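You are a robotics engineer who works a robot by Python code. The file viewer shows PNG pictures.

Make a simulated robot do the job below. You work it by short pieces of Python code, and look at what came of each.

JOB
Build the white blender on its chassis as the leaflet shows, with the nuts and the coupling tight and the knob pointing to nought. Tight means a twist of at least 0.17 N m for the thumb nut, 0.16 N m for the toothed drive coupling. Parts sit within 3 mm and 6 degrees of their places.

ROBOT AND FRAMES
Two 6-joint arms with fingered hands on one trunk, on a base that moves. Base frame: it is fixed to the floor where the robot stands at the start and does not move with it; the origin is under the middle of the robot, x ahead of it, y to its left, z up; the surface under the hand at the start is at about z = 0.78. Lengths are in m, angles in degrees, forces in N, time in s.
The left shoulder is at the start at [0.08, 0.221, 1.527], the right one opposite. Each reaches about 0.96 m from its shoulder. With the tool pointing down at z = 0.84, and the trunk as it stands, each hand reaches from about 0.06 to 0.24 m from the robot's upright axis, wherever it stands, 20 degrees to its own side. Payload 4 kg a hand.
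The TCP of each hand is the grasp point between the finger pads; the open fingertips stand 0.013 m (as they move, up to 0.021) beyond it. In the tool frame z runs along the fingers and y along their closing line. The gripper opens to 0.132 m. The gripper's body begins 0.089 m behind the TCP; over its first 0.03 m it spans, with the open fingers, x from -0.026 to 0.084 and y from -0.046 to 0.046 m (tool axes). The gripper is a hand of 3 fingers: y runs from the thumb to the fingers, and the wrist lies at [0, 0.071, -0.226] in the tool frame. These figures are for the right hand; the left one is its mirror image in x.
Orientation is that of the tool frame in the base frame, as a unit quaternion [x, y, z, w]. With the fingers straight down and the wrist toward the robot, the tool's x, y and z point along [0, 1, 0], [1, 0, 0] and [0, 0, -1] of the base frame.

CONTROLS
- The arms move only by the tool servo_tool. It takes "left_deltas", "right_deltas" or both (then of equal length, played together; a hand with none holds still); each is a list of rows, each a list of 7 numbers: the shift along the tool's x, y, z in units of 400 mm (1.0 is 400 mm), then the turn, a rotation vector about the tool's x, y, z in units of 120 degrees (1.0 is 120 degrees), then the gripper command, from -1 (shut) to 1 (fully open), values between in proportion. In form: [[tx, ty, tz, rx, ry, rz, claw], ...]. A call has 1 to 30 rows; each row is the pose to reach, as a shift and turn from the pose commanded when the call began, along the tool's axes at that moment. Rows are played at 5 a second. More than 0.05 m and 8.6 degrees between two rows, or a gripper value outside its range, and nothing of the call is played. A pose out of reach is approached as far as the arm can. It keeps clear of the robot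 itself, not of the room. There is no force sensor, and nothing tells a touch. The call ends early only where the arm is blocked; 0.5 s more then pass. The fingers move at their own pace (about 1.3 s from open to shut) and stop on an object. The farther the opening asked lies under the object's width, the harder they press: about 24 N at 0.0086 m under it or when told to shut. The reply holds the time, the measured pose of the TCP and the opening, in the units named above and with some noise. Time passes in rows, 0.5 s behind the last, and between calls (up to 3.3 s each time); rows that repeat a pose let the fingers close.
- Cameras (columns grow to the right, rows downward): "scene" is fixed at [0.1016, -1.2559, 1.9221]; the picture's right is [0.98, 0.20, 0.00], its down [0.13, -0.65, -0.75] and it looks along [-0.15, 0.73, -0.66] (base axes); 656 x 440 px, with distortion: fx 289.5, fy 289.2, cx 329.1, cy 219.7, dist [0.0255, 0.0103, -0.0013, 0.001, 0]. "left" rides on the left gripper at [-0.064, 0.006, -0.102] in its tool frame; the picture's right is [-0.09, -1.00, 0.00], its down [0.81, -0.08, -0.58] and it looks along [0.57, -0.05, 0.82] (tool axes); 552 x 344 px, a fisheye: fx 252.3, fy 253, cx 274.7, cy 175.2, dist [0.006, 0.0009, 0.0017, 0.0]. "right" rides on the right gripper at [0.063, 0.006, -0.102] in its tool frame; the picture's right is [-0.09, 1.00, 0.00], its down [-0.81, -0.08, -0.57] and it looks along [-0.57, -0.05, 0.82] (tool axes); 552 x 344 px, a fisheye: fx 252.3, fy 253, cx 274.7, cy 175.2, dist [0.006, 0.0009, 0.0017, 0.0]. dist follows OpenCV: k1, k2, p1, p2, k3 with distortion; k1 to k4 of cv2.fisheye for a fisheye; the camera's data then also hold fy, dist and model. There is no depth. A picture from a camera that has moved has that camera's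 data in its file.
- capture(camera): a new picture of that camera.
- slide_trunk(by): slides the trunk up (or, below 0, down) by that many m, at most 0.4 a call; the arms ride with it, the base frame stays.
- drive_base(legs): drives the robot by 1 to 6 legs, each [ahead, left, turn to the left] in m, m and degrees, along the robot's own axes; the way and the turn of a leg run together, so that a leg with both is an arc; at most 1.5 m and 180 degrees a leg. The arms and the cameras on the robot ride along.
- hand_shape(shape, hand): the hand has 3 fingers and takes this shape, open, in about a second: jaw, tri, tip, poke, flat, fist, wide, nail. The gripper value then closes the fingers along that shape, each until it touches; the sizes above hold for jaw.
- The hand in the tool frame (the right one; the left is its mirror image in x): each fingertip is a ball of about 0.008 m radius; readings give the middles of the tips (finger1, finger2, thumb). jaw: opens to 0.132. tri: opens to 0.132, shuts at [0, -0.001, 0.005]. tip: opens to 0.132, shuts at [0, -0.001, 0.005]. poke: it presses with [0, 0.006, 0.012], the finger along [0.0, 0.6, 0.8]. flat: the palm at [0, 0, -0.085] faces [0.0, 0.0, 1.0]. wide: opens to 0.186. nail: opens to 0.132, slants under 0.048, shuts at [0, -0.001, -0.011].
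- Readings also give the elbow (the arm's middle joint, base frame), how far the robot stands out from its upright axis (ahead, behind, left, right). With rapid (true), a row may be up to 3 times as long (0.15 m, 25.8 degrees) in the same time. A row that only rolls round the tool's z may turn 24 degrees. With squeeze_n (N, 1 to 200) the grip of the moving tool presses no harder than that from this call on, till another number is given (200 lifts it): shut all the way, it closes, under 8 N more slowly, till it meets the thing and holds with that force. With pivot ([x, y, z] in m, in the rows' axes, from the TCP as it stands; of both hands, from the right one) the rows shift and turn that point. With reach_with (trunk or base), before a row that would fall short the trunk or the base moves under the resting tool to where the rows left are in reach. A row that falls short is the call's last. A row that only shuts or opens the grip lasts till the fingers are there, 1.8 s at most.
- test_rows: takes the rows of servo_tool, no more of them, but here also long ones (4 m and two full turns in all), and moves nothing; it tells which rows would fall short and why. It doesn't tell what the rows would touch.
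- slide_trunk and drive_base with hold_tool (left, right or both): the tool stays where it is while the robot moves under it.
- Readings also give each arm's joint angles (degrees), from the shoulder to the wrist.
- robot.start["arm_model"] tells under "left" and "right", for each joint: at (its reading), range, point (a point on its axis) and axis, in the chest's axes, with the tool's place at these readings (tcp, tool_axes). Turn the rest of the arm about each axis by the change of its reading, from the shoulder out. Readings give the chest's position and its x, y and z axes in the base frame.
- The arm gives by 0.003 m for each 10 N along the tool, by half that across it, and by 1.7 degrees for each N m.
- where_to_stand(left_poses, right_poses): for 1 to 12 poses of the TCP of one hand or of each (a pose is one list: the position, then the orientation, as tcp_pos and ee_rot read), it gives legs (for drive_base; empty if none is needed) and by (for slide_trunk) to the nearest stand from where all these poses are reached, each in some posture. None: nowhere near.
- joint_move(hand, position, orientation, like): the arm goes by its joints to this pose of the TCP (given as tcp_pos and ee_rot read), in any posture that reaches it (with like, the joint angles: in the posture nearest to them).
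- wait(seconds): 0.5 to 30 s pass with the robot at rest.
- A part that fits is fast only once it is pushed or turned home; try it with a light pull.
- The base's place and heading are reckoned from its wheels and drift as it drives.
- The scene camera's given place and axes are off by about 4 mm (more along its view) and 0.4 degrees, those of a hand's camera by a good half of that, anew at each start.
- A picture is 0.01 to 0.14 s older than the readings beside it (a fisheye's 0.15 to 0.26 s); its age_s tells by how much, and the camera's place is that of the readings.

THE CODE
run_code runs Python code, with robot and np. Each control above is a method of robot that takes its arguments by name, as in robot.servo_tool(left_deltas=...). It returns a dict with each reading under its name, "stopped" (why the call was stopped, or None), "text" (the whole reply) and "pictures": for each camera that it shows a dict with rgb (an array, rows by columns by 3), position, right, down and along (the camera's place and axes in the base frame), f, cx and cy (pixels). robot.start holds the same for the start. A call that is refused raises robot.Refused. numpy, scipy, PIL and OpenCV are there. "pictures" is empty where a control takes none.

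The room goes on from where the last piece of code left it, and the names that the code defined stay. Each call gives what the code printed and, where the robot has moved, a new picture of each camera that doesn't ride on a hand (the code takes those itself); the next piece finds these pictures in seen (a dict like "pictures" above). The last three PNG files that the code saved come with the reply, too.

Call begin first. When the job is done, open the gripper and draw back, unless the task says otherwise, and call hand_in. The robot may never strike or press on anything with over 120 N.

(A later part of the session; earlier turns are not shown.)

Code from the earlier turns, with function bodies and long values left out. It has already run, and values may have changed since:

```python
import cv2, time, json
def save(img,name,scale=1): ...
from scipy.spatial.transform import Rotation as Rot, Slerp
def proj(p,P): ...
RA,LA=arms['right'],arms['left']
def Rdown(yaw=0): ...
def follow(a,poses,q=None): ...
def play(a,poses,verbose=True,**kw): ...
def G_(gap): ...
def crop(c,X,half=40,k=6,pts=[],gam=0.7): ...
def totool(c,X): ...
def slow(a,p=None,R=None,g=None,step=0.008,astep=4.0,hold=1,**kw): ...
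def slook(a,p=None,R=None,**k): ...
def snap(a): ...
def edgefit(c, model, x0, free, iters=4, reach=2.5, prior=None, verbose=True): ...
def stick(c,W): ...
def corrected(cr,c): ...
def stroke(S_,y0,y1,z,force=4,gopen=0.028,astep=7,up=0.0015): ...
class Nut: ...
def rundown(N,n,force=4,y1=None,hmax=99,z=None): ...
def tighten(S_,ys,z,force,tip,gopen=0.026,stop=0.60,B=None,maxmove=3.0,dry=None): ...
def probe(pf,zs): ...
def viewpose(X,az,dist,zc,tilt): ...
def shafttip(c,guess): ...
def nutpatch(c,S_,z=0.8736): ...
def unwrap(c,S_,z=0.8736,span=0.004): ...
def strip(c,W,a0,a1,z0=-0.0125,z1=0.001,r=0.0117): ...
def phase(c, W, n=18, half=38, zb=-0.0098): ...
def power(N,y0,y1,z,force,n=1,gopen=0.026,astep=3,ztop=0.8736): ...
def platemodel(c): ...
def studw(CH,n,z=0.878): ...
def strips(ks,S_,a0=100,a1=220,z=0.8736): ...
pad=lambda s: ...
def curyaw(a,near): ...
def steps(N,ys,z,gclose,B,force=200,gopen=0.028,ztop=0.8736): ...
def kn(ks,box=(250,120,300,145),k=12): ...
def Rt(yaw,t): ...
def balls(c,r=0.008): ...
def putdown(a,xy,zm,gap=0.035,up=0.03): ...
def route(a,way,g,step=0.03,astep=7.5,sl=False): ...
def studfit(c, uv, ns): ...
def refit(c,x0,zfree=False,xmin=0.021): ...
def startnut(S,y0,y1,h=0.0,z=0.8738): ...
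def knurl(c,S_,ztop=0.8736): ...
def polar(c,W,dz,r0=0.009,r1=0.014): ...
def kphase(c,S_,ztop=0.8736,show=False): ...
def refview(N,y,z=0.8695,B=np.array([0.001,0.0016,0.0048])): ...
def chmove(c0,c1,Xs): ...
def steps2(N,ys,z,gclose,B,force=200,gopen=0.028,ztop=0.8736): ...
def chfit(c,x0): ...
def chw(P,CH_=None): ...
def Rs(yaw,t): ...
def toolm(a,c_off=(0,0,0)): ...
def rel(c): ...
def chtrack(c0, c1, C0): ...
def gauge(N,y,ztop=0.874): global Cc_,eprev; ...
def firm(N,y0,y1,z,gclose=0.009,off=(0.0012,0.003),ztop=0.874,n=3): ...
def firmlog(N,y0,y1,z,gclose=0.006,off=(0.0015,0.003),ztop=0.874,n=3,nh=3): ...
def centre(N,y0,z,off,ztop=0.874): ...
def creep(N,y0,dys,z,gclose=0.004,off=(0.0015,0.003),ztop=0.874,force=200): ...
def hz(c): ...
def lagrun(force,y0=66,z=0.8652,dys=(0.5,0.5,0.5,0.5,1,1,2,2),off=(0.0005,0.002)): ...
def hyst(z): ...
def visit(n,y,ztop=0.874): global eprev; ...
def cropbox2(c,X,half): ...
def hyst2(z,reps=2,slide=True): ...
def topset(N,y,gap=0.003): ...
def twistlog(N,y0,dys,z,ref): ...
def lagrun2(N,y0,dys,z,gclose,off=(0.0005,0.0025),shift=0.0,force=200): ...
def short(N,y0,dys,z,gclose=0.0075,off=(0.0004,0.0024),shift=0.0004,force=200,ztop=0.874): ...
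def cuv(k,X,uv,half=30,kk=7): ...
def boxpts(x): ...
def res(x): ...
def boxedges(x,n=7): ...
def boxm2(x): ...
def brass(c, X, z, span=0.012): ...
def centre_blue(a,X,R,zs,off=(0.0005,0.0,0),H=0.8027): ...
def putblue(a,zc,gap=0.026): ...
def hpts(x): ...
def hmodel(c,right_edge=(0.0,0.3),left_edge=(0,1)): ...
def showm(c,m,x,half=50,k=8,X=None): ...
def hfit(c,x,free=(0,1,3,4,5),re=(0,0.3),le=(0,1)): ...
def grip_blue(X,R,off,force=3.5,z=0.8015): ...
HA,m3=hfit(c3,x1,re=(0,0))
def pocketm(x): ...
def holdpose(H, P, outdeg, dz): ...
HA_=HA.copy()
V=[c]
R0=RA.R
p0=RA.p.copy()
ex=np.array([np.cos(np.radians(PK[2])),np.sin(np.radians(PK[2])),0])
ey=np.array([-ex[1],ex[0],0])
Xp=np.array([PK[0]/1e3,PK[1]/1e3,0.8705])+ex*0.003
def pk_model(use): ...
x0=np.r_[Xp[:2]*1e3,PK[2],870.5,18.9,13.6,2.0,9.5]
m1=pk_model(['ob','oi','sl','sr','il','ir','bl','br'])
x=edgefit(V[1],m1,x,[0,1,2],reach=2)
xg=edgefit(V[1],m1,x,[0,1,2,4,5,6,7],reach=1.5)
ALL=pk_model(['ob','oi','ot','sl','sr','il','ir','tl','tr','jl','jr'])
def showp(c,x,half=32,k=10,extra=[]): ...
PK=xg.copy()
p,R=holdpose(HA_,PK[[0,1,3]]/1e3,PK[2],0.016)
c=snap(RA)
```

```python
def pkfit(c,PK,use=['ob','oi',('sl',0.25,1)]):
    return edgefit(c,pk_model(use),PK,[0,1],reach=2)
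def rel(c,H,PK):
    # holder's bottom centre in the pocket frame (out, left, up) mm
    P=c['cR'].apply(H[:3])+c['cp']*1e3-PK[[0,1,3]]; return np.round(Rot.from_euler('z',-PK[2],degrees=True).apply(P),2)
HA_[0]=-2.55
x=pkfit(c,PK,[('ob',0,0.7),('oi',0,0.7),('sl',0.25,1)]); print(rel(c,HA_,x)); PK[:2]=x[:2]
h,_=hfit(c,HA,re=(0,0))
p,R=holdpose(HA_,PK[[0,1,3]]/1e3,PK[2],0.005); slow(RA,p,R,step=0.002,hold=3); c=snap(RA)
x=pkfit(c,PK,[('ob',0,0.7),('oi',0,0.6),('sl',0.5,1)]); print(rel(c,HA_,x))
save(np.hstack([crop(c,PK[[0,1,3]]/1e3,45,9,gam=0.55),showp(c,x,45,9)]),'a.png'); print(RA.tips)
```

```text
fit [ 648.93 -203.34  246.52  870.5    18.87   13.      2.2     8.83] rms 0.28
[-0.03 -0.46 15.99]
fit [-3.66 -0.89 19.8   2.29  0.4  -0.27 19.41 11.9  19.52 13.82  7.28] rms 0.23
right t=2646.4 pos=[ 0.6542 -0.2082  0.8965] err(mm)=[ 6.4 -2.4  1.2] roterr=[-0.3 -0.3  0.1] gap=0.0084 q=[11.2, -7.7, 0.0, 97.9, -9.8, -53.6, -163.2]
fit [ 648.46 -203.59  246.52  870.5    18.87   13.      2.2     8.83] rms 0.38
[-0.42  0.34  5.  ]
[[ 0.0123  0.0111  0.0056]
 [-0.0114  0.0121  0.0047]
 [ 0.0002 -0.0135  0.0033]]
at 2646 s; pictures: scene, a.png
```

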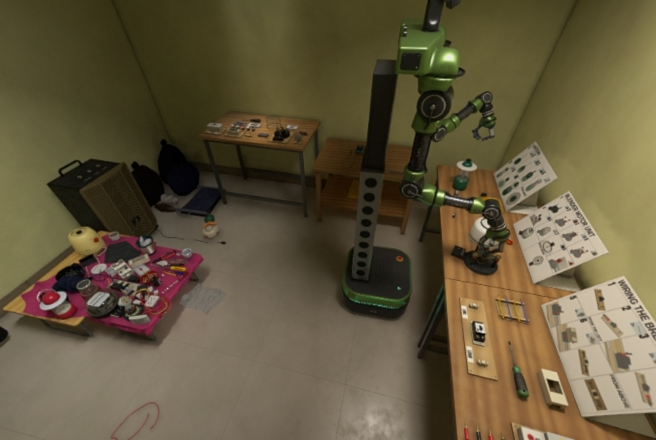

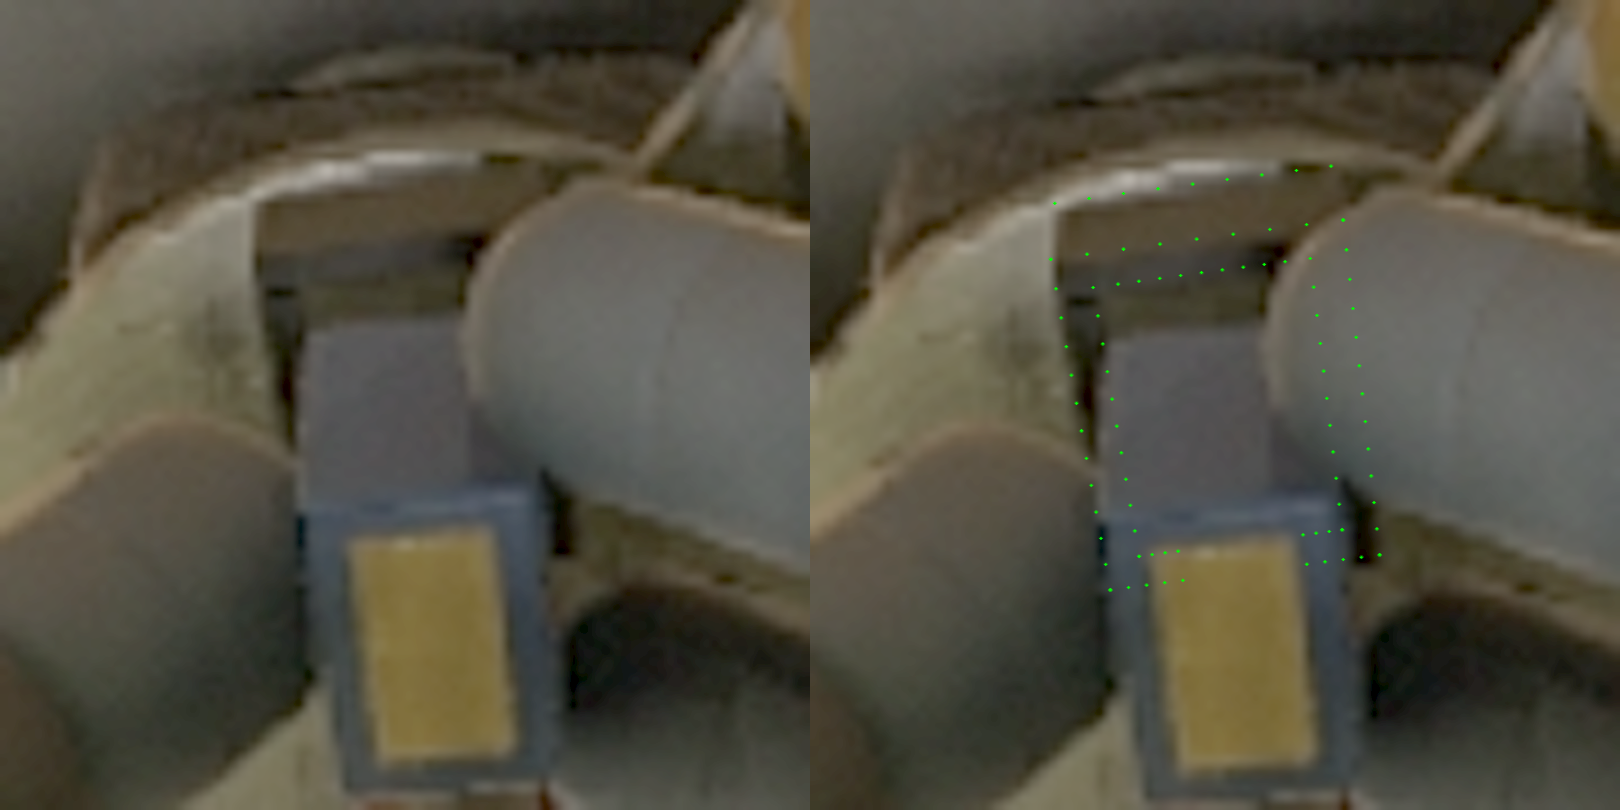

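```python
def inhand(c0,c1,box=None):
    # shift (px) of the holder's top between two pictures
    u,v=proj(c0,c0['cR'].apply([-0.003,0,-0.002])+c0['cp']).astype(int); a=c0['rgb'][v-20:v+18,u-12:u+12].astype(np.float32); b=c1['rgb'][v-20:v+18,u-12:u+12].astype(np.float32)
    f=lambda im:(im[...,0]-im[...,2])/(im.sum(-1)+20)
    W=np.eye(2,3,dtype=np.float32); _,W=cv2.findTransformECC(f(a),f(b),W,cv2.MOTION_EUCLIDEAN,(3,60,1e-6),None,3)
    cc=np.array([12,19,1]); return np.round(W@cc-cc[:2],2),round(float(np.degrees(np.arctan2(W[1,0],W[0,0]))),2)
cs=[c]; PK[:2]=(PK[:2]+x[:2])/2
for dz in (0.0015,-0.0005,-0.0025):
    p,R=holdpose(HA_,PK[[0,1,3]]/1e3,PK[2],dz); slow(RA,p,R,step=0.001,hold=2,verbose=False); c=snap(RA); cs.append(c); d=inhand(cs[0],c); print(dz,d,RA.gap)
    if np.abs(d[0]).max()>0.7: break
save(np.hstack([crop(k,k['cp']+[0,0,-0.008],40,6,gam=0.55) for k in cs[1:]]),'a.png')
```

```text
0.0015 (array([-0.02, -0.05]), 0.07) 0.0084
-0.0005 (array([ 0.01, -0.11]), 0.06) 0.0084
-0.0025 (array([-0.01, -0.14]), 0.13) 0.0084
at 2651 s; pictures: scene, a.png
```

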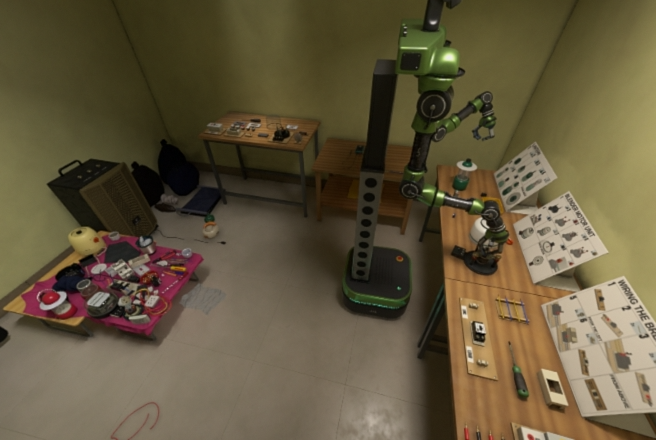

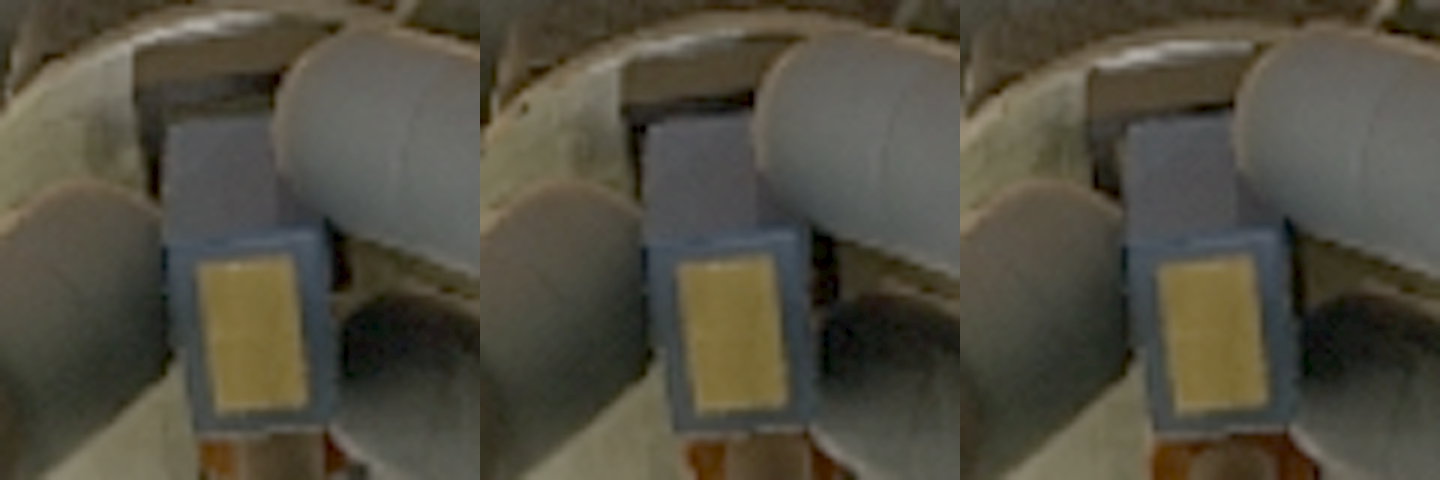

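```python
cs2=[]
for dz in (-0.004,-0.0055,-0.007):
    p,R=holdpose(HA_,PK[[0,1,3]]/1e3,PK[2],dz); slow(RA,p,R,step=0.001,hold=2,verbose=False); c=snap(RA); cs2.append(c); d=inhand(cs[0],c); print(dz,d,RA.gap)
    if np.abs(d[0]).max()>0.8: break
save(np.hstack([crop(k,k['cp']+[0,0,-0.008],40,6,gam=0.55) for k in cs2]),'a.png')
```

```text
-0.004 (array([3.07, 5.26]), 22.59) 0.0064
at 2653 s; pictures: scene, a.png
```

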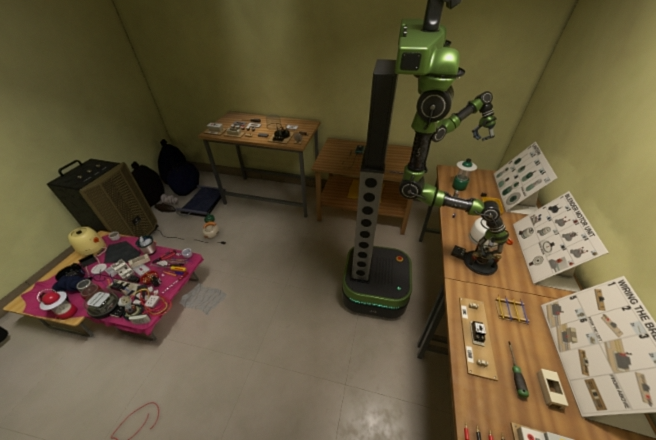

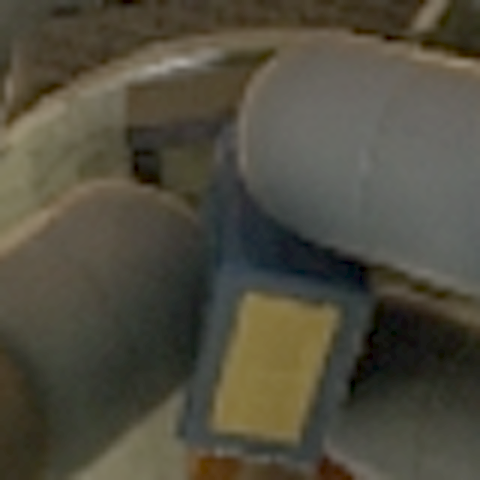

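```python
c=snap(RA); print(RA.tips,RA.gap,RA.p,RA.mp)
x1=HA.copy(); x1[[0,1,5]]=[-4.5,3,22]
def hmodel2(c,edges):
    def m(x):
        L,W,H=x[6:9]; T=hpts(x); Wd=lambda P:c['cR'].apply(T(P))+c['cp']; out=[]
        def seg(a,b,n=7,lo=0.0,hi=1.0):
            t=np.linspace(0,1,n); P=np.array(a)+(np.array(b)-np.array(a))*t[:,None]; k=(t>0)&(t<1)&(t>=lo)&(t<=hi); out.append((Wd(P),k))
        C=np.array([[-L/2,-W/2,-H],[-L/2,W/2,-H],[L/2,W/2,-H],[L/2,-W/2,-H]])
        for i in edges: seg(C[i],C[(i+1)%4],9)
        bl,bw=x[9:11]; B=np.array([[-bl/2,-bw/2,-H-0.3],[-bl/2,bw/2,-H-0.3],[bl/2,bw/2,-H-0.3],[bl/2,-bw/2,-H-0.3]])
        for i in range(4): seg(B[i],B[(i+1)%4],7)
        return out
    return m
m=hmodel2(c,(0,)); h=edgefit(c,m,x1,[0,1,5],reach=4); h=edgefit(c,m,h,[0,1,5],reach=2); h2=edgefit(c,m,h,[0,1,2,3,4,5],reach=1.5)
save(np.hstack([crop(c,c['cp']+[0,0,-0.008],50,8,gam=0.5),crop(c,c['cp']+[0,0,-0.008],50,8,[(np.vstack([P for P,k in hmodel(c,(0,1))(h)]),(0,255,0))],gam=0.5)]),'a.png')
```

```text
[[ 0.0121  0.0077  0.0049]
 [-0.0121  0.0113  0.0056]
 [ 0.0005 -0.0115  0.0025]] 0.0064 [ 0.6475 -0.2059  0.8863] [ 0.6515 -0.2078  0.8866]
fit [-4.79  0.93 19.8   2.51  0.9  20.53 19.41 11.9  19.52 13.82  7.28] rms 0.97
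fit [-4.61  0.99 19.8   2.51  0.9  20.09 19.41 11.9  19.52 13.82  7.28] rms 0.32
fit [-0.92  2.13 16.44  1.33  5.92 19.11 19.41 11.9  19.52 13.82  7.28] rms 0.09
at 2653 s; pictures: a.png
```

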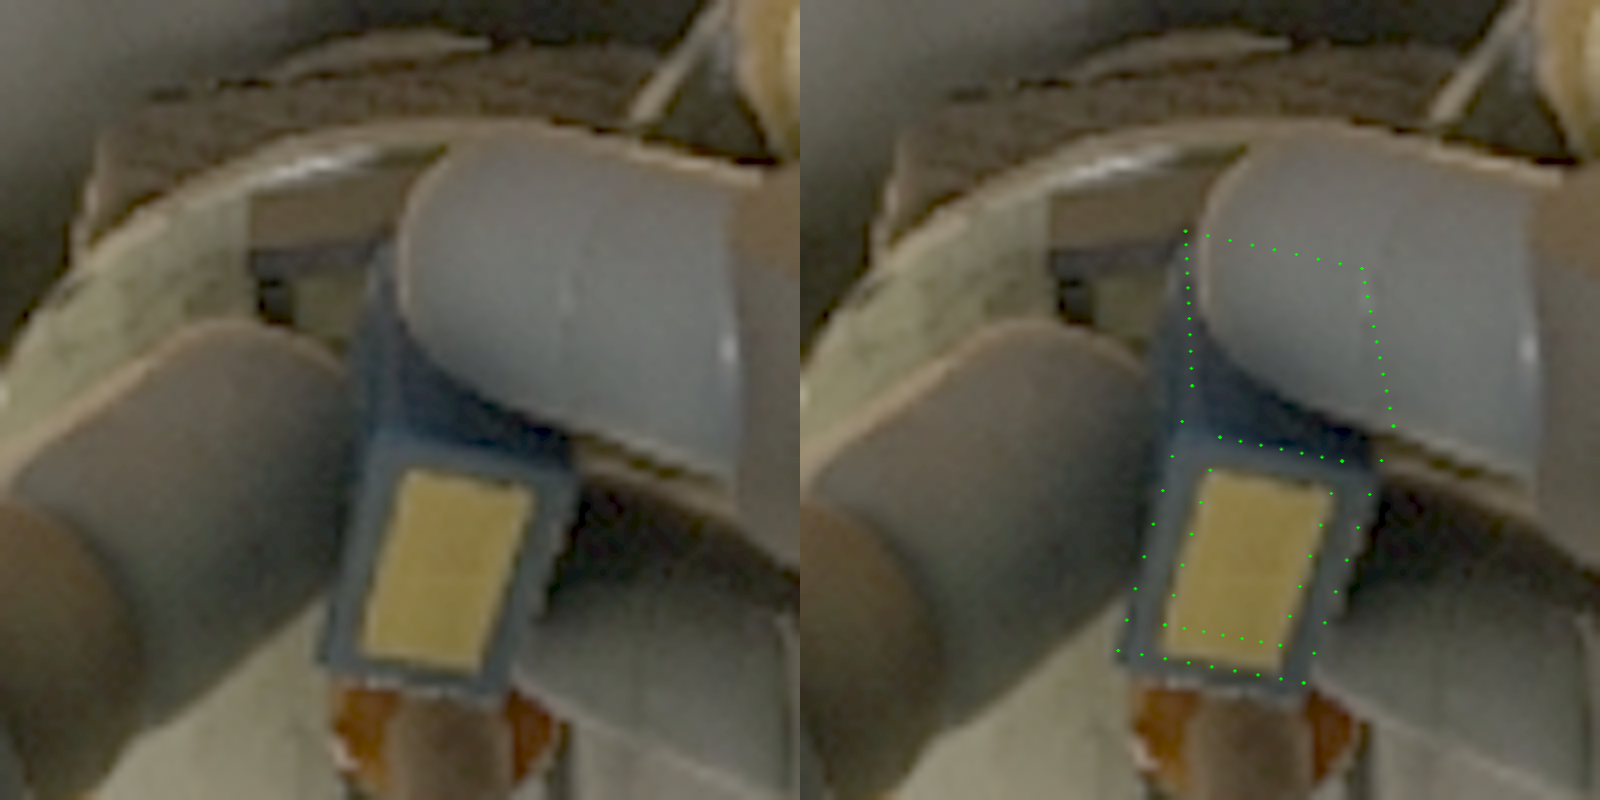

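```python
c0=c
slow(RA,RA.p+[0,0,0.005],step=0.001,hold=3); c=snap(RA); print(RA.tips,RA.gap)
save(np.hstack([crop(k,k['cp']+[0,0,-0.008],50,8,gam=0.5) for k in (c0,c)]),'a.png')
```

```text
right t=2655.0 pos=[ 0.6522 -0.2085  0.8908] err(mm)=[ 4.7 -2.6 -0.5] roterr=[-0.3 -0.3  0.1] gap=0.0054 q=[11.2, -7.7, 0.0, 97.1, -9.9, -52.9, -163.1]
[[ 0.0121  0.0063  0.0041]
 [-0.012   0.01    0.005 ]
 [ 0.0005 -0.0115  0.0025]] 0.0054
at 2655 s; pictures: scene, a.png
```

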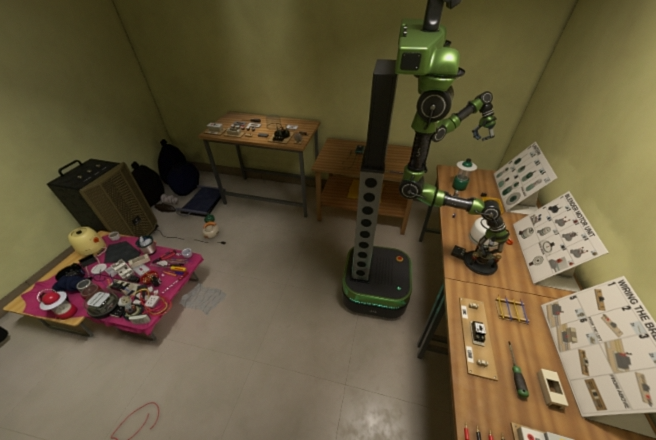

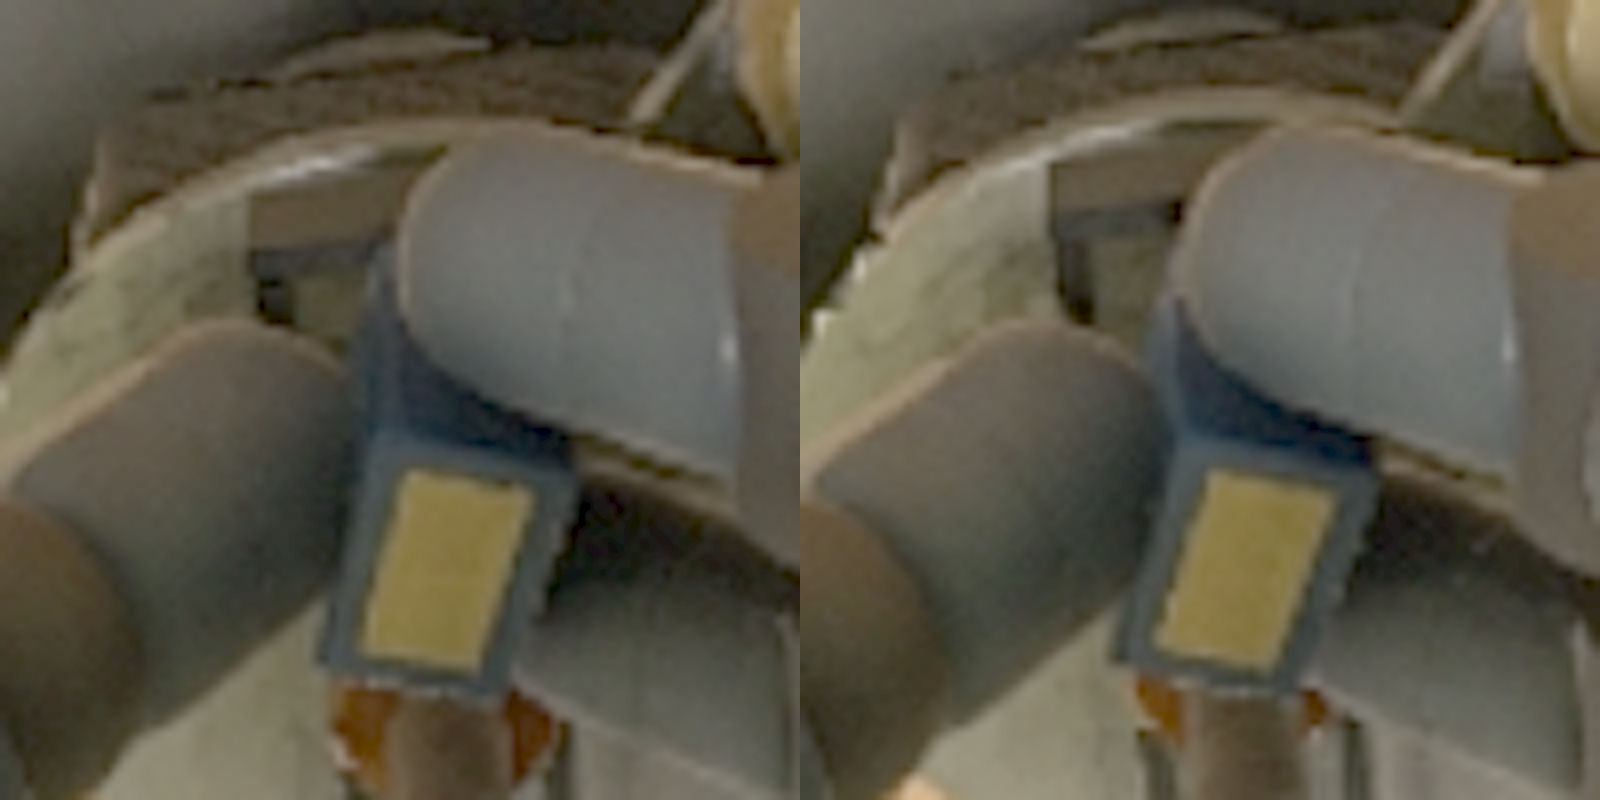

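```python
slow(RA,RA.p+ex*0.004+[0,0,0.012],step=0.002,hold=1,verbose=False)
slow(RA,RA.p+ex*0.004+[0,0,0.035],step=0.004,hold=3); c=snap(RA); print(RA.tips,RA.gap)
save(crop(c,c['cp']+[0,0,-0.008],50,10,gam=0.5),'a.png')
```

```text
right t=2660.0 pos=[ 0.6495 -0.2154  0.9385] err(mm)=[ 5.2 -2.2  0.2] roterr=[-0.3 -0.3  0.1] gap=0.0055 q=[12.6, -8.3, 0.0, 105.7, -8.1, -60.4, -166.2]
[[ 0.0121  0.0063  0.0041]
 [-0.012   0.01    0.005 ]
 [ 0.0005 -0.0115  0.0025]] 0.0055
at 2660 s; pictures: scene, a.png
```

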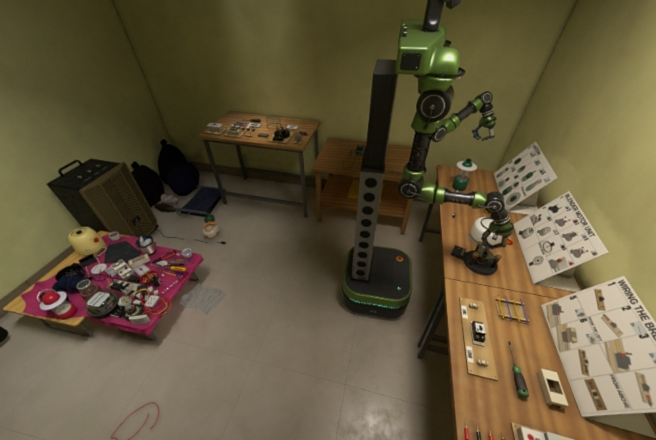

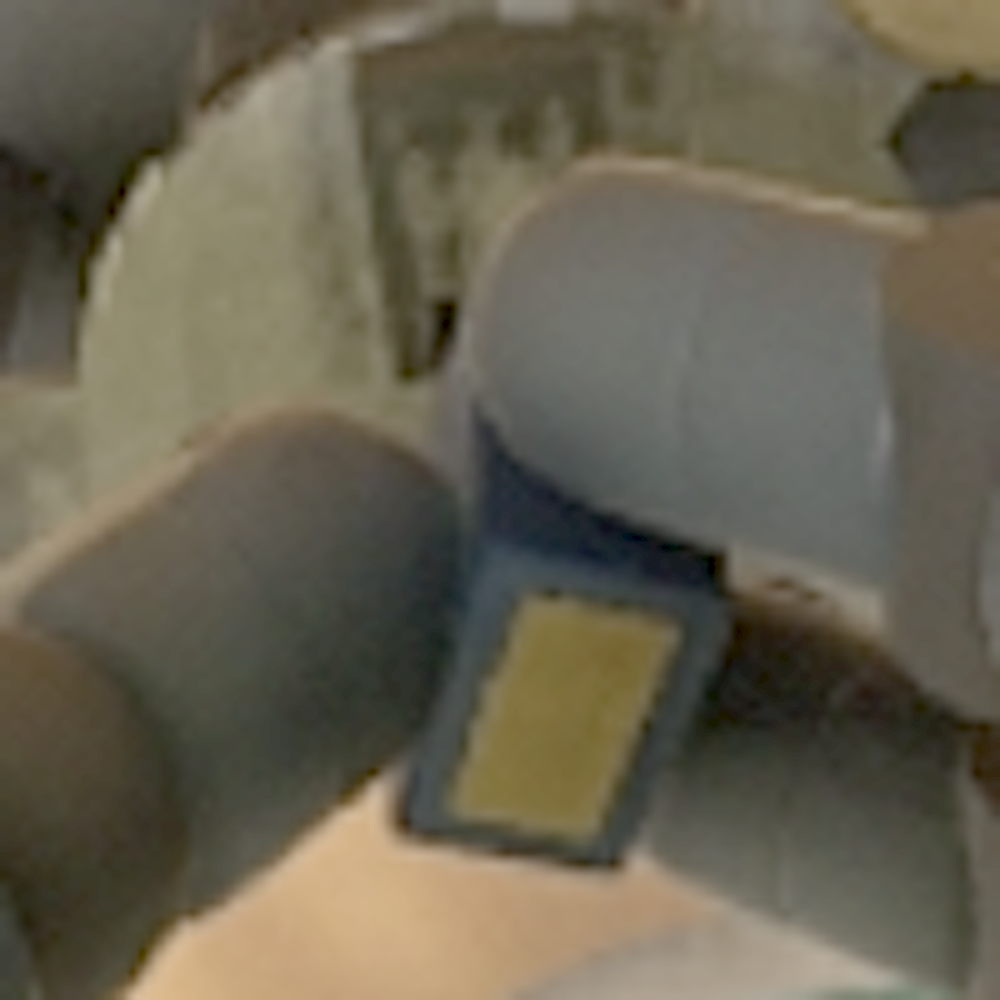

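```python
x1=HA.copy(); x1[[0,1,2,3,4,5]]=[-7.5,0,19.0,0,0,21]
m=hmodel2(c,(0,1,3)); h=edgefit(c,m,x1,[0,1,5],reach=3); h=edgefit(c,m,h,[0,1,5],reach=2); h2=edgefit(c,m,h,[0,1,2,3,4,5],reach=1.5)
save(np.hstack([crop(c,c['cp']+[0,0,-0.008],50,8,[(np.vstack([P for P,k in hmodel(c,(0,1))(hh)]),(0,255,0))],gam=0.5) for hh in (h,h2)]),'a.png')
```

```text
fit [-6.79  1.35 19.    0.    0.   24.42 19.41 11.9  19.52 13.82  7.28] rms 0.62
fit [-6.67  1.39 19.    0.    0.   24.17 19.41 11.9  19.52 13.82  7.28] rms 0.44
fit [-2.19  0.65 16.06  5.56  6.67 22.73 19.41 11.9  19.52 13.82  7.28] rms 0.14
at 2660 s; pictures: a.png
```

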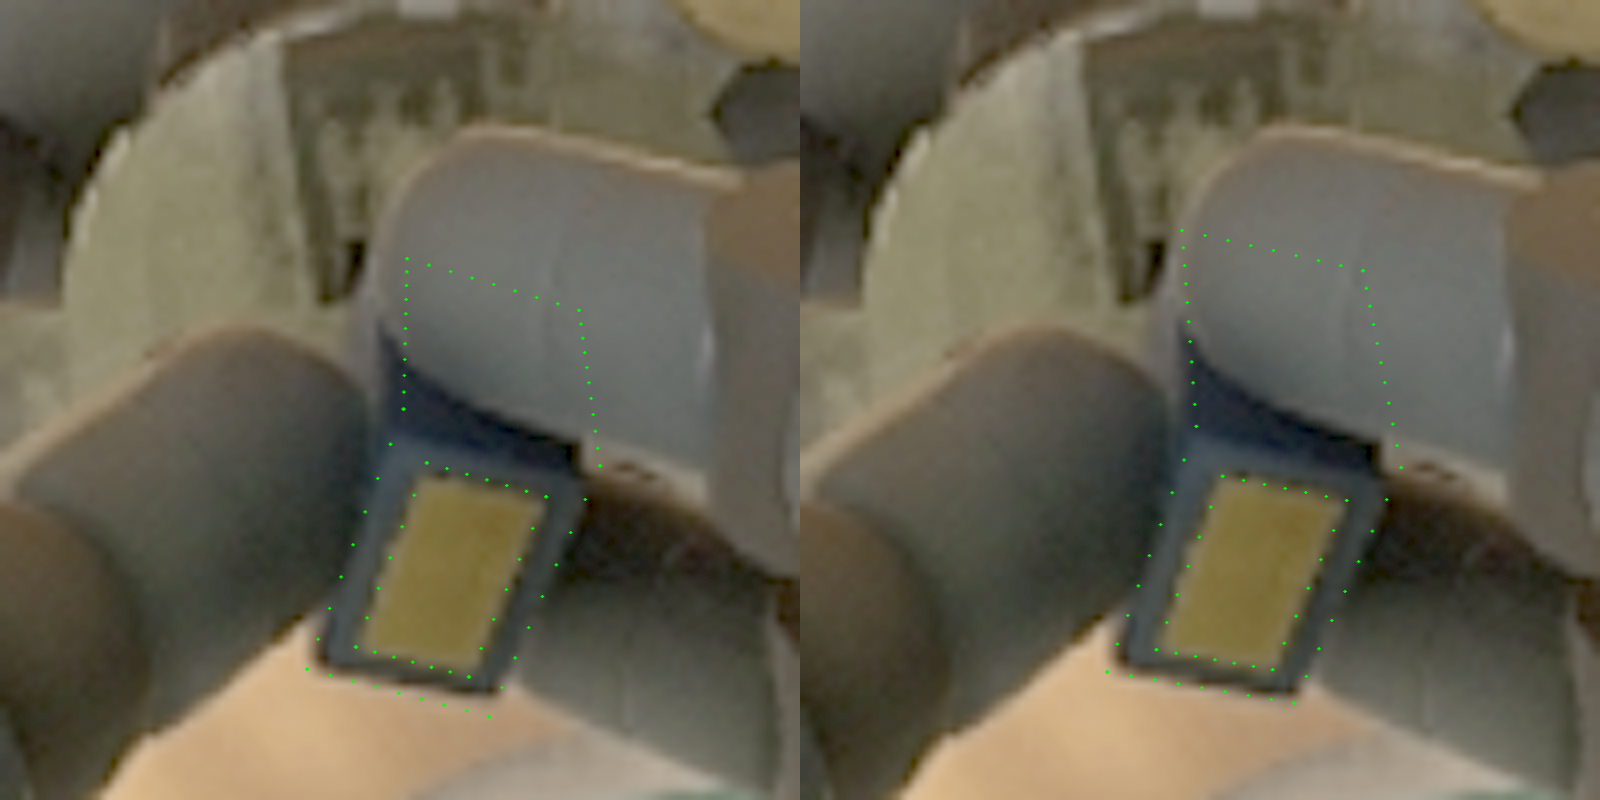

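```python
Rin=Rot.from_euler('xyz',[3,5,23],degrees=True); Rput=Rdown(155)*Rin.inv(); print(Rput.as_euler('xyz',degrees=True))
way=[([0.62,-0.15,0.945],Rdown(152)),([0.59,0.0,0.945],Rdown(155)),([0.62,0.17,0.93],Rdown(170)),([0.63,0.195,0.83],Rput)]
ps=route(RA,way,-1,step=0.014,astep=4,sl=True); f=follow(RA,ps); print(f,len(ps))
if f[0]=='ok':
    play(RA,ps+[ps[-1]]); cs=[]
    for z in (0.806,0.802,0.800):
        slow(RA,[0.63,0.195,z],step=0.004 if z>0.805 else 0.001,hold=2,verbose=False); cs.append(snap(RA)); print(RA.gap,RA.tips.tolist())
    save(np.hstack([crop(k,k['cp']+[0,0,-0.008],45,6,gam=0.6) for k in cs]),'a.png')
```

```text
[179.1841   5.7718 -92.1721]
('ok', np.float64(7.8), array([ -45.,    9.,   67.,  -33.,  -49., -114.])) 45
right t=2670.2 pos=[0.6357 0.1925 0.8282] err(mm)=[ 5.7 -2.5 -1.8] roterr=[-0.  -0.3  0. ] gap=0.0012 q=[-44.8, 8.2, 0.0, 68.0, -33.3, -48.8, -114.6]
0.0012 [[0.0113, 0.0061, 0.0045], [-0.012, 0.01, 0.005], [0.0002, -0.0097, 0.0045]]
0.0012 [[0.0113, 0.0061, 0.0045], [-0.012, 0.01, 0.005], [0.0002, -0.0097, 0.0045]]
0.0012 [[0.0113, 0.0061, 0.0045], [-0.012, 0.01, 0.005], [0.0002, -0.0097, 0.0045]]
at 2676 s; pictures: scene, a.png
```

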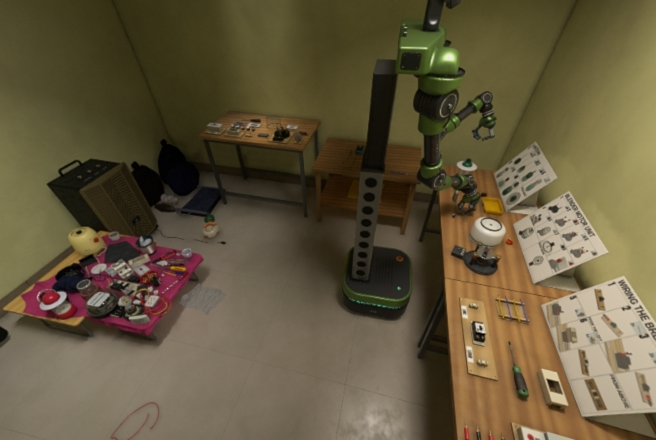

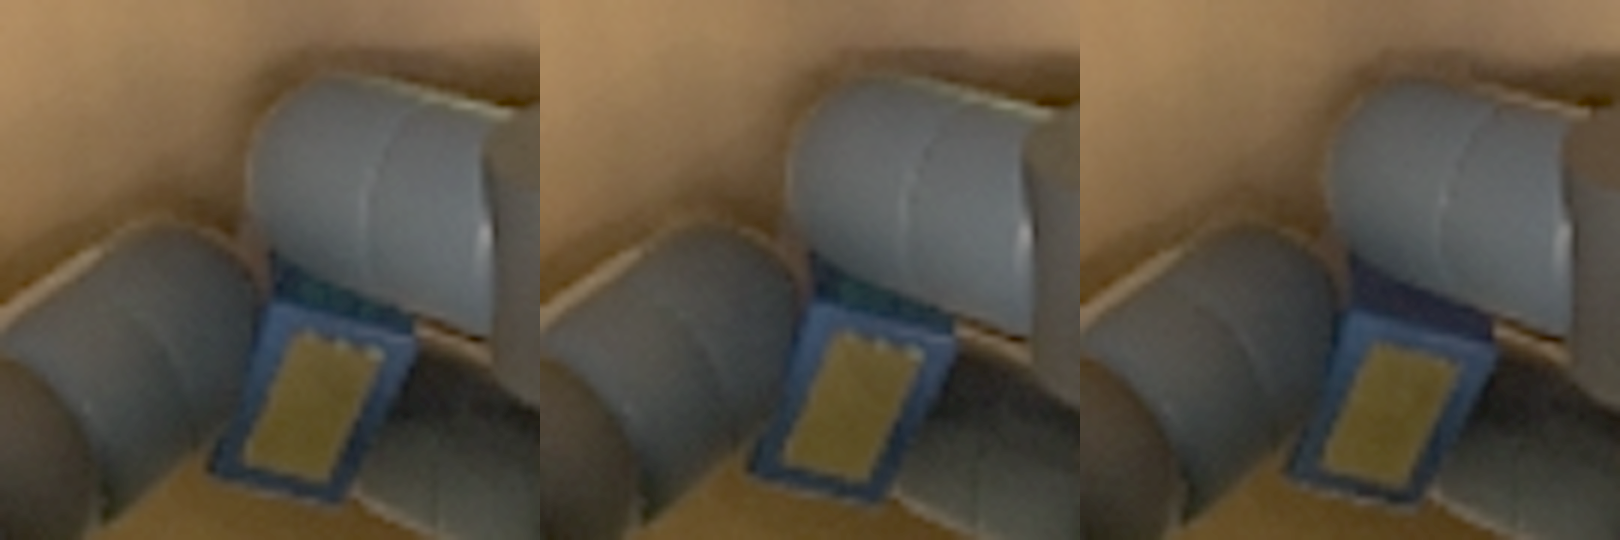

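```python
slow(RA,RA.p+[0,0,-0.001],step=0.001,hold=2,verbose=False); c0=snap(RA)
play(RA,[(RA.p,RA.R,G_(0.024))]*5,verbose=False); c1=snap(RA); c2=slook(RA,RA.p+[0,0,0.03],step=0.005)
save(np.hstack([crop(k,[0.63,0.2,0.795],45,6,gam=0.6) for k in (c0,c1,c2)]),'a.png')
r=brass(c2,np.array([0.632,0.202,0.8027]),0.8027,span=0.008); print(r, np.round(totool(c2,r[0])*1e3,1))
```

```text
right t=2681.0 pos=[0.6355 0.1922 0.8272] err(mm)=[ 5.5 -2.8 -1.8] roterr=[-0.  -0.3  0. ] gap=0.0255 q=[-44.7, 8.2, 0.0, 67.8, -33.4, -48.6, -114.6]
(array([0.6281, 0.2021, 0.8027]), np.float64(62.77044622774584), array([ 7.3411, 13.6432])) [-4.3  1.7 26.9]
at 2681 s; pictures: scene, a.png
```

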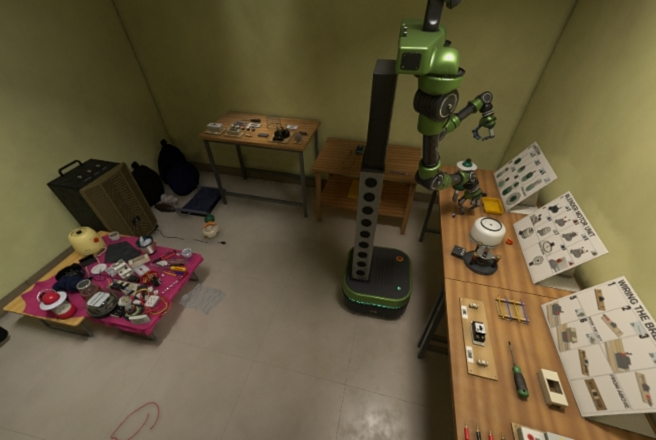

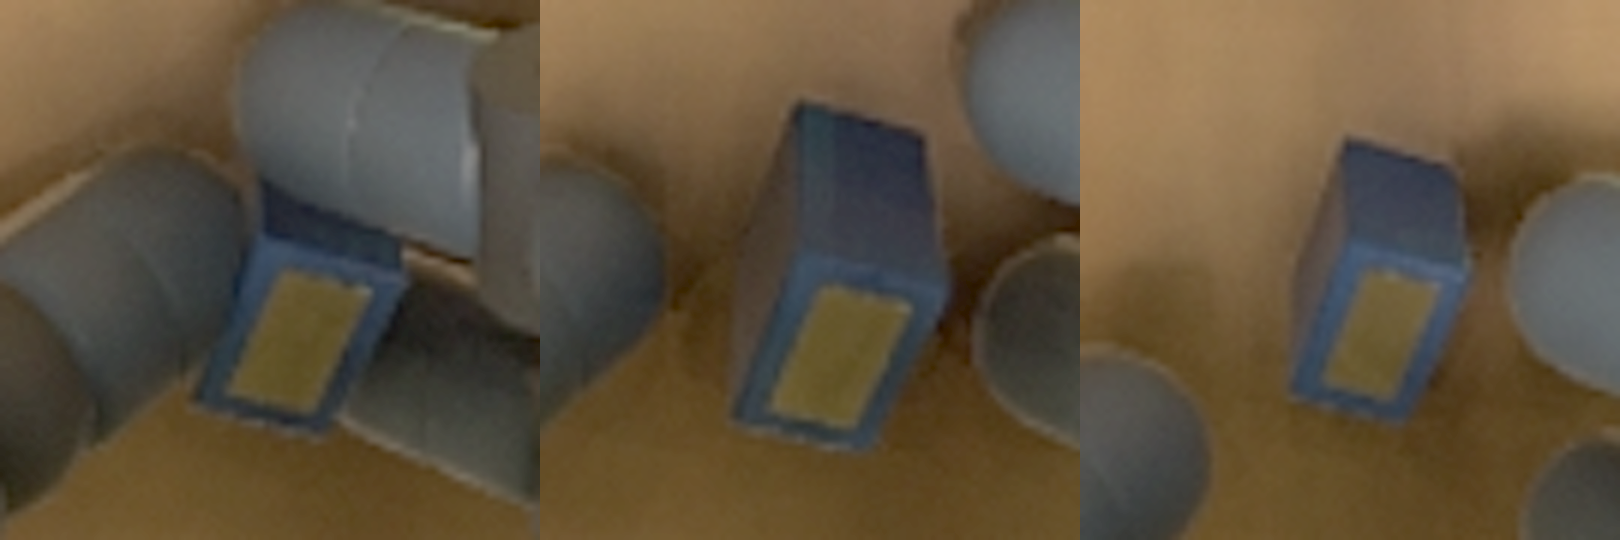

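```python
def box_sil(c,edges,tr=0.8):
    def m(x):
        # x: world bottom centre (mm), axis deg (toward the camera side), L,W,H, bl,bw,bt
        L,W,H,bl,bw,bt=x[4:10]; R_=Rot.from_euler('z',x[3],degrees=True); Wd=lambda P:(R_.apply(P)+x[:3])/1e3; out=[]
        def seg(a,b,n=9):
            t=np.linspace(0,1,n); out.append((Wd(np.array(a)+(np.array(b)-np.array(a))*t[:,None]),(t>0.1)&(t<0.9)))
        C=np.array([[L/2,W/2],[L/2,-W/2],[-L/2,-W/2],[-L/2,W/2]])
        for e in edges:
            i=int(e[1]); j=(i+1)%4
            if e[0]=='b': seg([*C[i],0],[*C[j],0])
            if e[0]=='t': seg([*C[i],H],[*C[j],H])
            if e[0]=='v': seg([*C[i],0],[*C[i],H])
            if e[0]=='s': B=C/[L,W]*[bl,bw]; seg([*B[i],H+bt],[*B[j],H+bt],7)
        return out
    return m
ed=['b0','b3','v1','v3','t1','t2','s1','s2','s3']
x=np.array([628.1,202.1,781.7,242.8,18,12,21,13.3,7.1,0.5])
for k in (c1,c2):
    m=box_sil(k,ed); y=edgefit(k,m,x,[0,1,3],reach=4); y=edgefit(k,m,y,[0,1,3,4,5,6],reach=2); y=edgefit(k,m,y,[0,1,3,4,5,6,7,8,9],reach=1.5)
    if k is c1: y1=y
save(np.hstack([crop(k,[0.63,0.2,0.795],40,10,[(np.vstack([P for P,k_ in box_sil(k,ed+['t0','t3','v0','s0'])(yy)]),(0,255,0))],gam=0.6) for k,yy in ((c1,y1),(c2,y))]),'a.png')
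```

```text
fit [628.81 202.02 781.7  243.37  18.    12.    21.    13.3    7.1    0.5 ] rms 0.38
fit [628.76 201.49 781.7  243.27  17.51  12.01  21.83  13.3    7.1    0.5 ] rms 0.21
fit [628.75 201.35 781.7  243.07  17.23  11.93  22.19  13.17   7.46   0.26] rms 0.14
fit [628.18 201.92 781.7  242.96  18.    12.    21.    13.3    7.1    0.5 ] rms 0.33
fit [628.23 201.95 781.7  244.23  18.57  12.31  21.11  13.3    7.1    0.5 ] rms 0.13
fit [628.21 201.71 781.7  243.51  18.1   12.16  21.92  13.03   7.33  -0.01] rms 0.08
at 2681 s; pictures: a.png
```

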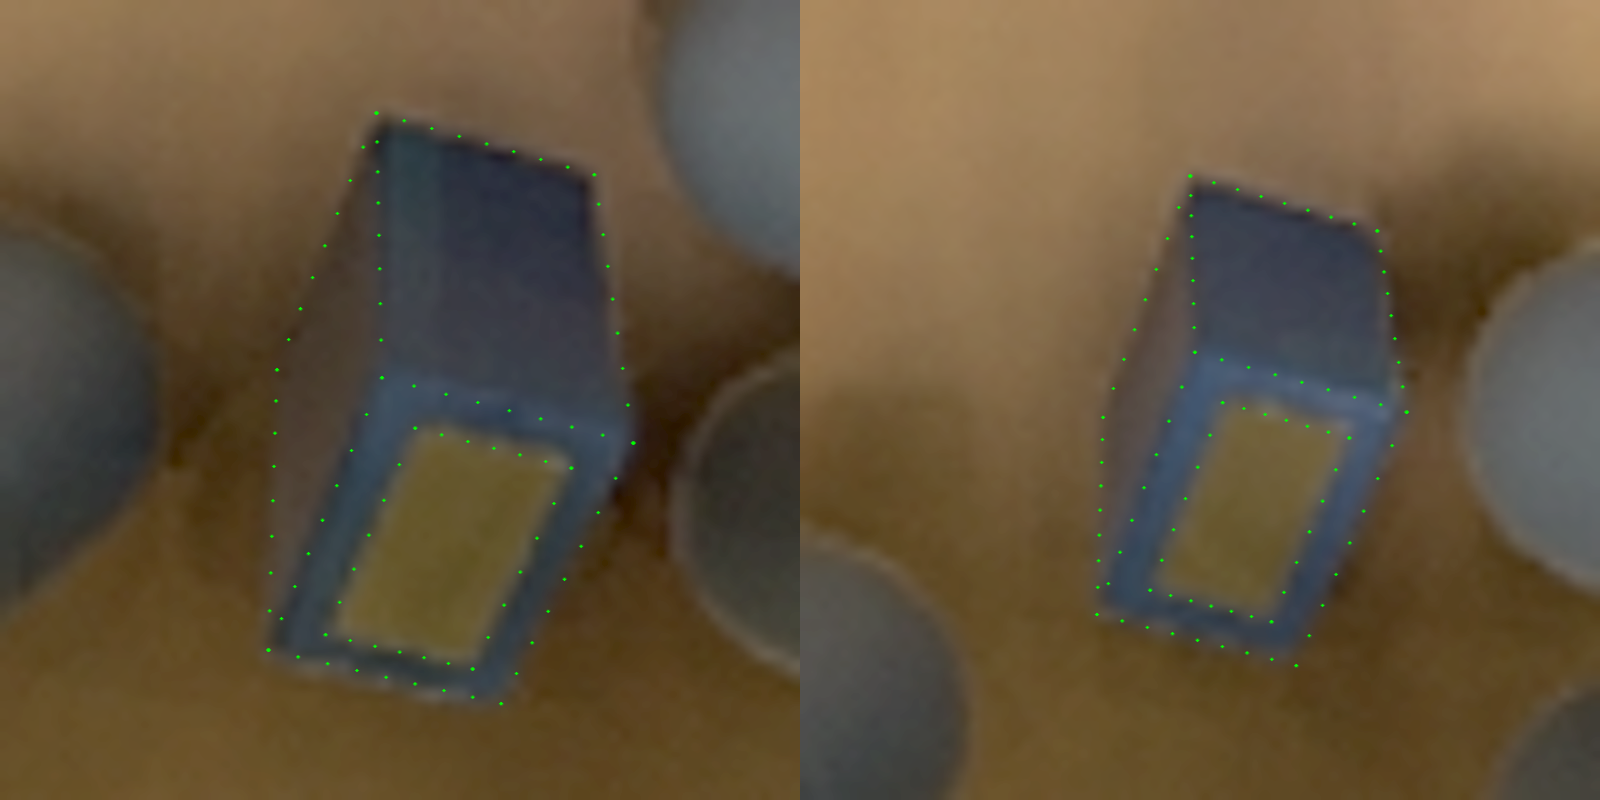

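```python
HD=[18.0,12.0,22.0,13.2,7.3]
def htop(c,X):
    r=brass(c,X,0.8037,span=0.007); t=totool(c,r[0])*1e3; yaw=np.degrees(np.arctan2(*c['cR'].apply([0,1,0])[[1,0]]))
    return r[0],r[1],np.round(t[:2],1),round((yaw-90-r[1]+90)%180-90,1)
def grip2(X,yaw,off,force=3.5,z=0.802,g=-1,pre=True):
    R=Rdown(yaw); off=np.r_[off,0]/1e3
    for zz in ((0.812,z,z) if pre else (z,z)):
        tcp=X-R.apply(off); slow(RA,[tcp[0],tcp[1],zz],R,step=0.004,hold=3,verbose=False); c=snap(RA); X,ax,t,th=htop(c,X)
    for k in range(3):
        if abs(t[0]-off[0]*1e3)<0.3: break
        tcp=RA.p+R.apply(np.r_[t/1e3-off[:2],0])*0.8; slow(RA,tcp,R,hold=3,verbose=False); c=snap(RA); X,ax,t,th=htop(c,X)
    print('before',t,th)
    play(RA,[(RA.p,RA.R,g)]*8,squeeze_n=force,verbose=False); c1=snap(RA); X,ax,t,th=htop(c1,X); print('after',t,th,RA.gap,RA.tips.tolist())
    return c,c1,X,ax
slow(RA,[0.628,0.202,0.829],Rdown(153),hold=1,verbose=False)
c,c1,X,ax=grip2(np.array([0.6282,0.2018,0.8037]),153.2,(-0.3,0.3))
save(np.hstack([crop(k,k['cp'],50,6) for k in (c,c1)]),'a.png')
```

```text
before [-0.4  0.1] 0.1
after [-0.2 -0.3] 0.1 0.0072 [[0.0124, 0.0121, 0.0062], [-0.0117, 0.0116, 0.0059], [0.0009, -0.0137, 0.0033]]
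at 2690 s; pictures: scene, a.png
```

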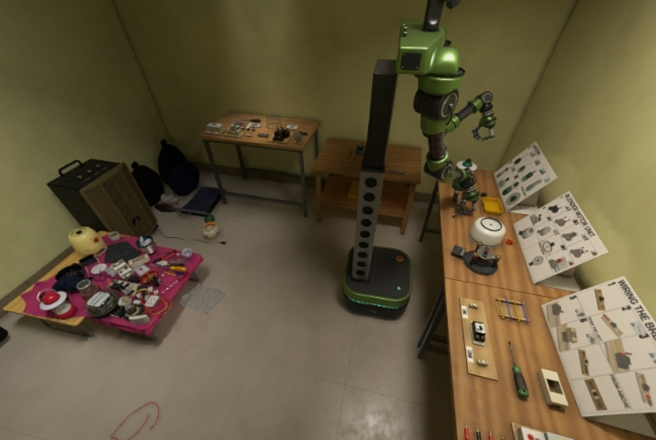

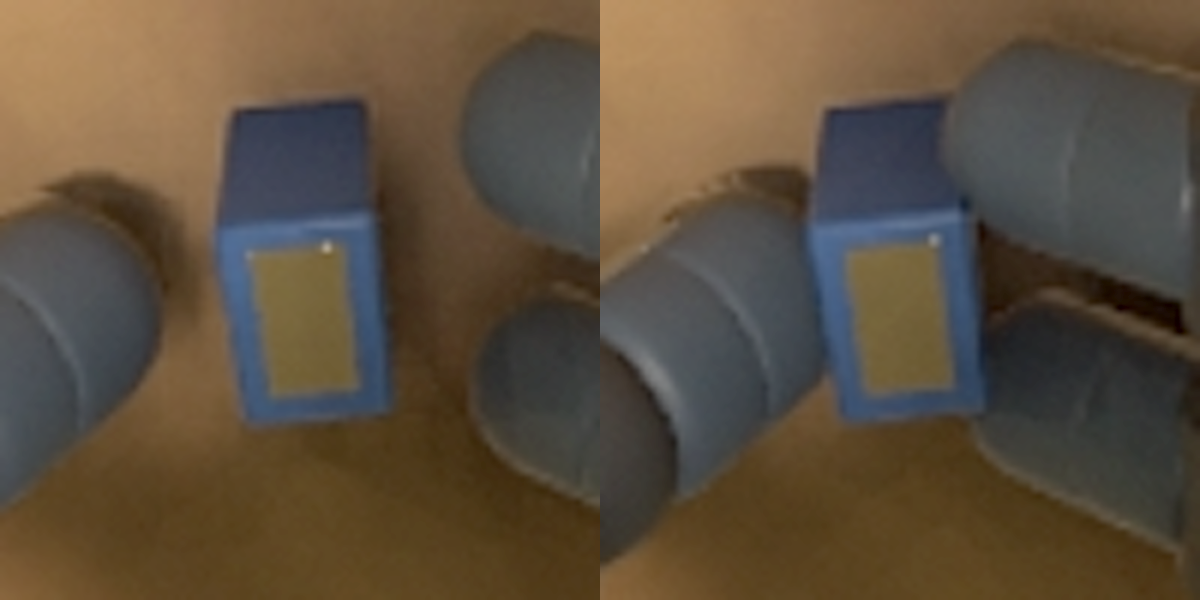

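```python
xu=np.r_[-0.4,0.1,20.3,0,0,0,HD]
hu,_=hfit(c,xu,re=(0,1)); hu2,_=hfit(c,hu,free=range(6),re=(0,1))
slow(RA,RA.p+[0,0,0.006],step=0.002,hold=2,verbose=False)
slow(RA,RA.p+[0,0,0.03],step=0.005,hold=3); c3=snap(RA); print(RA.tips,RA.gap)
HA,m3=hfit(c3,xu,re=(0,0)); HA2,_=hfit(c3,HA,free=range(6),re=(0,0))
way=[([0.61,0.17,0.945],Rdown(153)),([0.59,0.0,0.945],Rdown(152)),([PK[0]/1e3+0.008,PK[1]/1e3+0.018,0.942],Rdown(155))]
ps=route(RA,way,-1,step=0.014,astep=4,sl=True); f=follow(RA,ps); print(f,len(ps))
if f[0]=='ok':
    play(RA,ps+[ps[-1]]*3); c=snap(RA); print(RA.tips,RA.gap,inhand(c3,c))
    save(np.hstack([showm(c3,m3,HA),showp(c,PK,40,10)]),'a.png')
```

```text
fit [-1.14  0.17 20.3  -0.05 -2.13  0.24 18.   12.   22.   13.2   7.3 ] rms 0.12
fit [-1.48  0.09 21.15 -0.08 -1.39  0.36 18.   12.   22.   13.2   7.3 ] rms 0.14
right t=2694.4 pos=[0.6344 0.197  0.837 ] err(mm)=[ 5.6 -2.3 -1. ] roterr=[-0.2 -0.3 -0.3] gap=0.0071 q=[-49.5, 15.8, 0.0, 59.3, -42.2, -70.0, -90.0]
[[ 0.0124  0.0121  0.0062]
 [-0.0117  0.0116  0.0059]
 [ 0.0009 -0.0137  0.0033]] 0.0071
fit [-0.84 -0.2  20.3  -0.04 -2.44 -0.79 18.   12.   22.   13.2   7.3 ] rms 0.19
fit [-1.37 -0.42 21.51  0.24 -1.63 -0.69 18.   12.   22.   13.2   7.3 ] rms 0.17
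('ok', np.float64(14.1), array([   6.,   -9.,  106.,  -14.,  -60., -158.])) 43
right t=2704.1 pos=[ 0.6612 -0.1889  0.9417] err(mm)=[ 4.5 -3.4 -0.3] roterr=[-0.2  0.1  0.1] gap=0.0071 q=[6.7, -8.5, 0.0, 105.8, -13.8, -59.4, -158.7]
[[ 0.0124  0.0121  0.0062]
 [-0.0117  0.0116  0.0059]
 [ 0.0009 -0.0137  0.0033]] 0.0071 (array([-0.11, -0.24]), 0.11)
at 2704 s; pictures: scene, a.png
```

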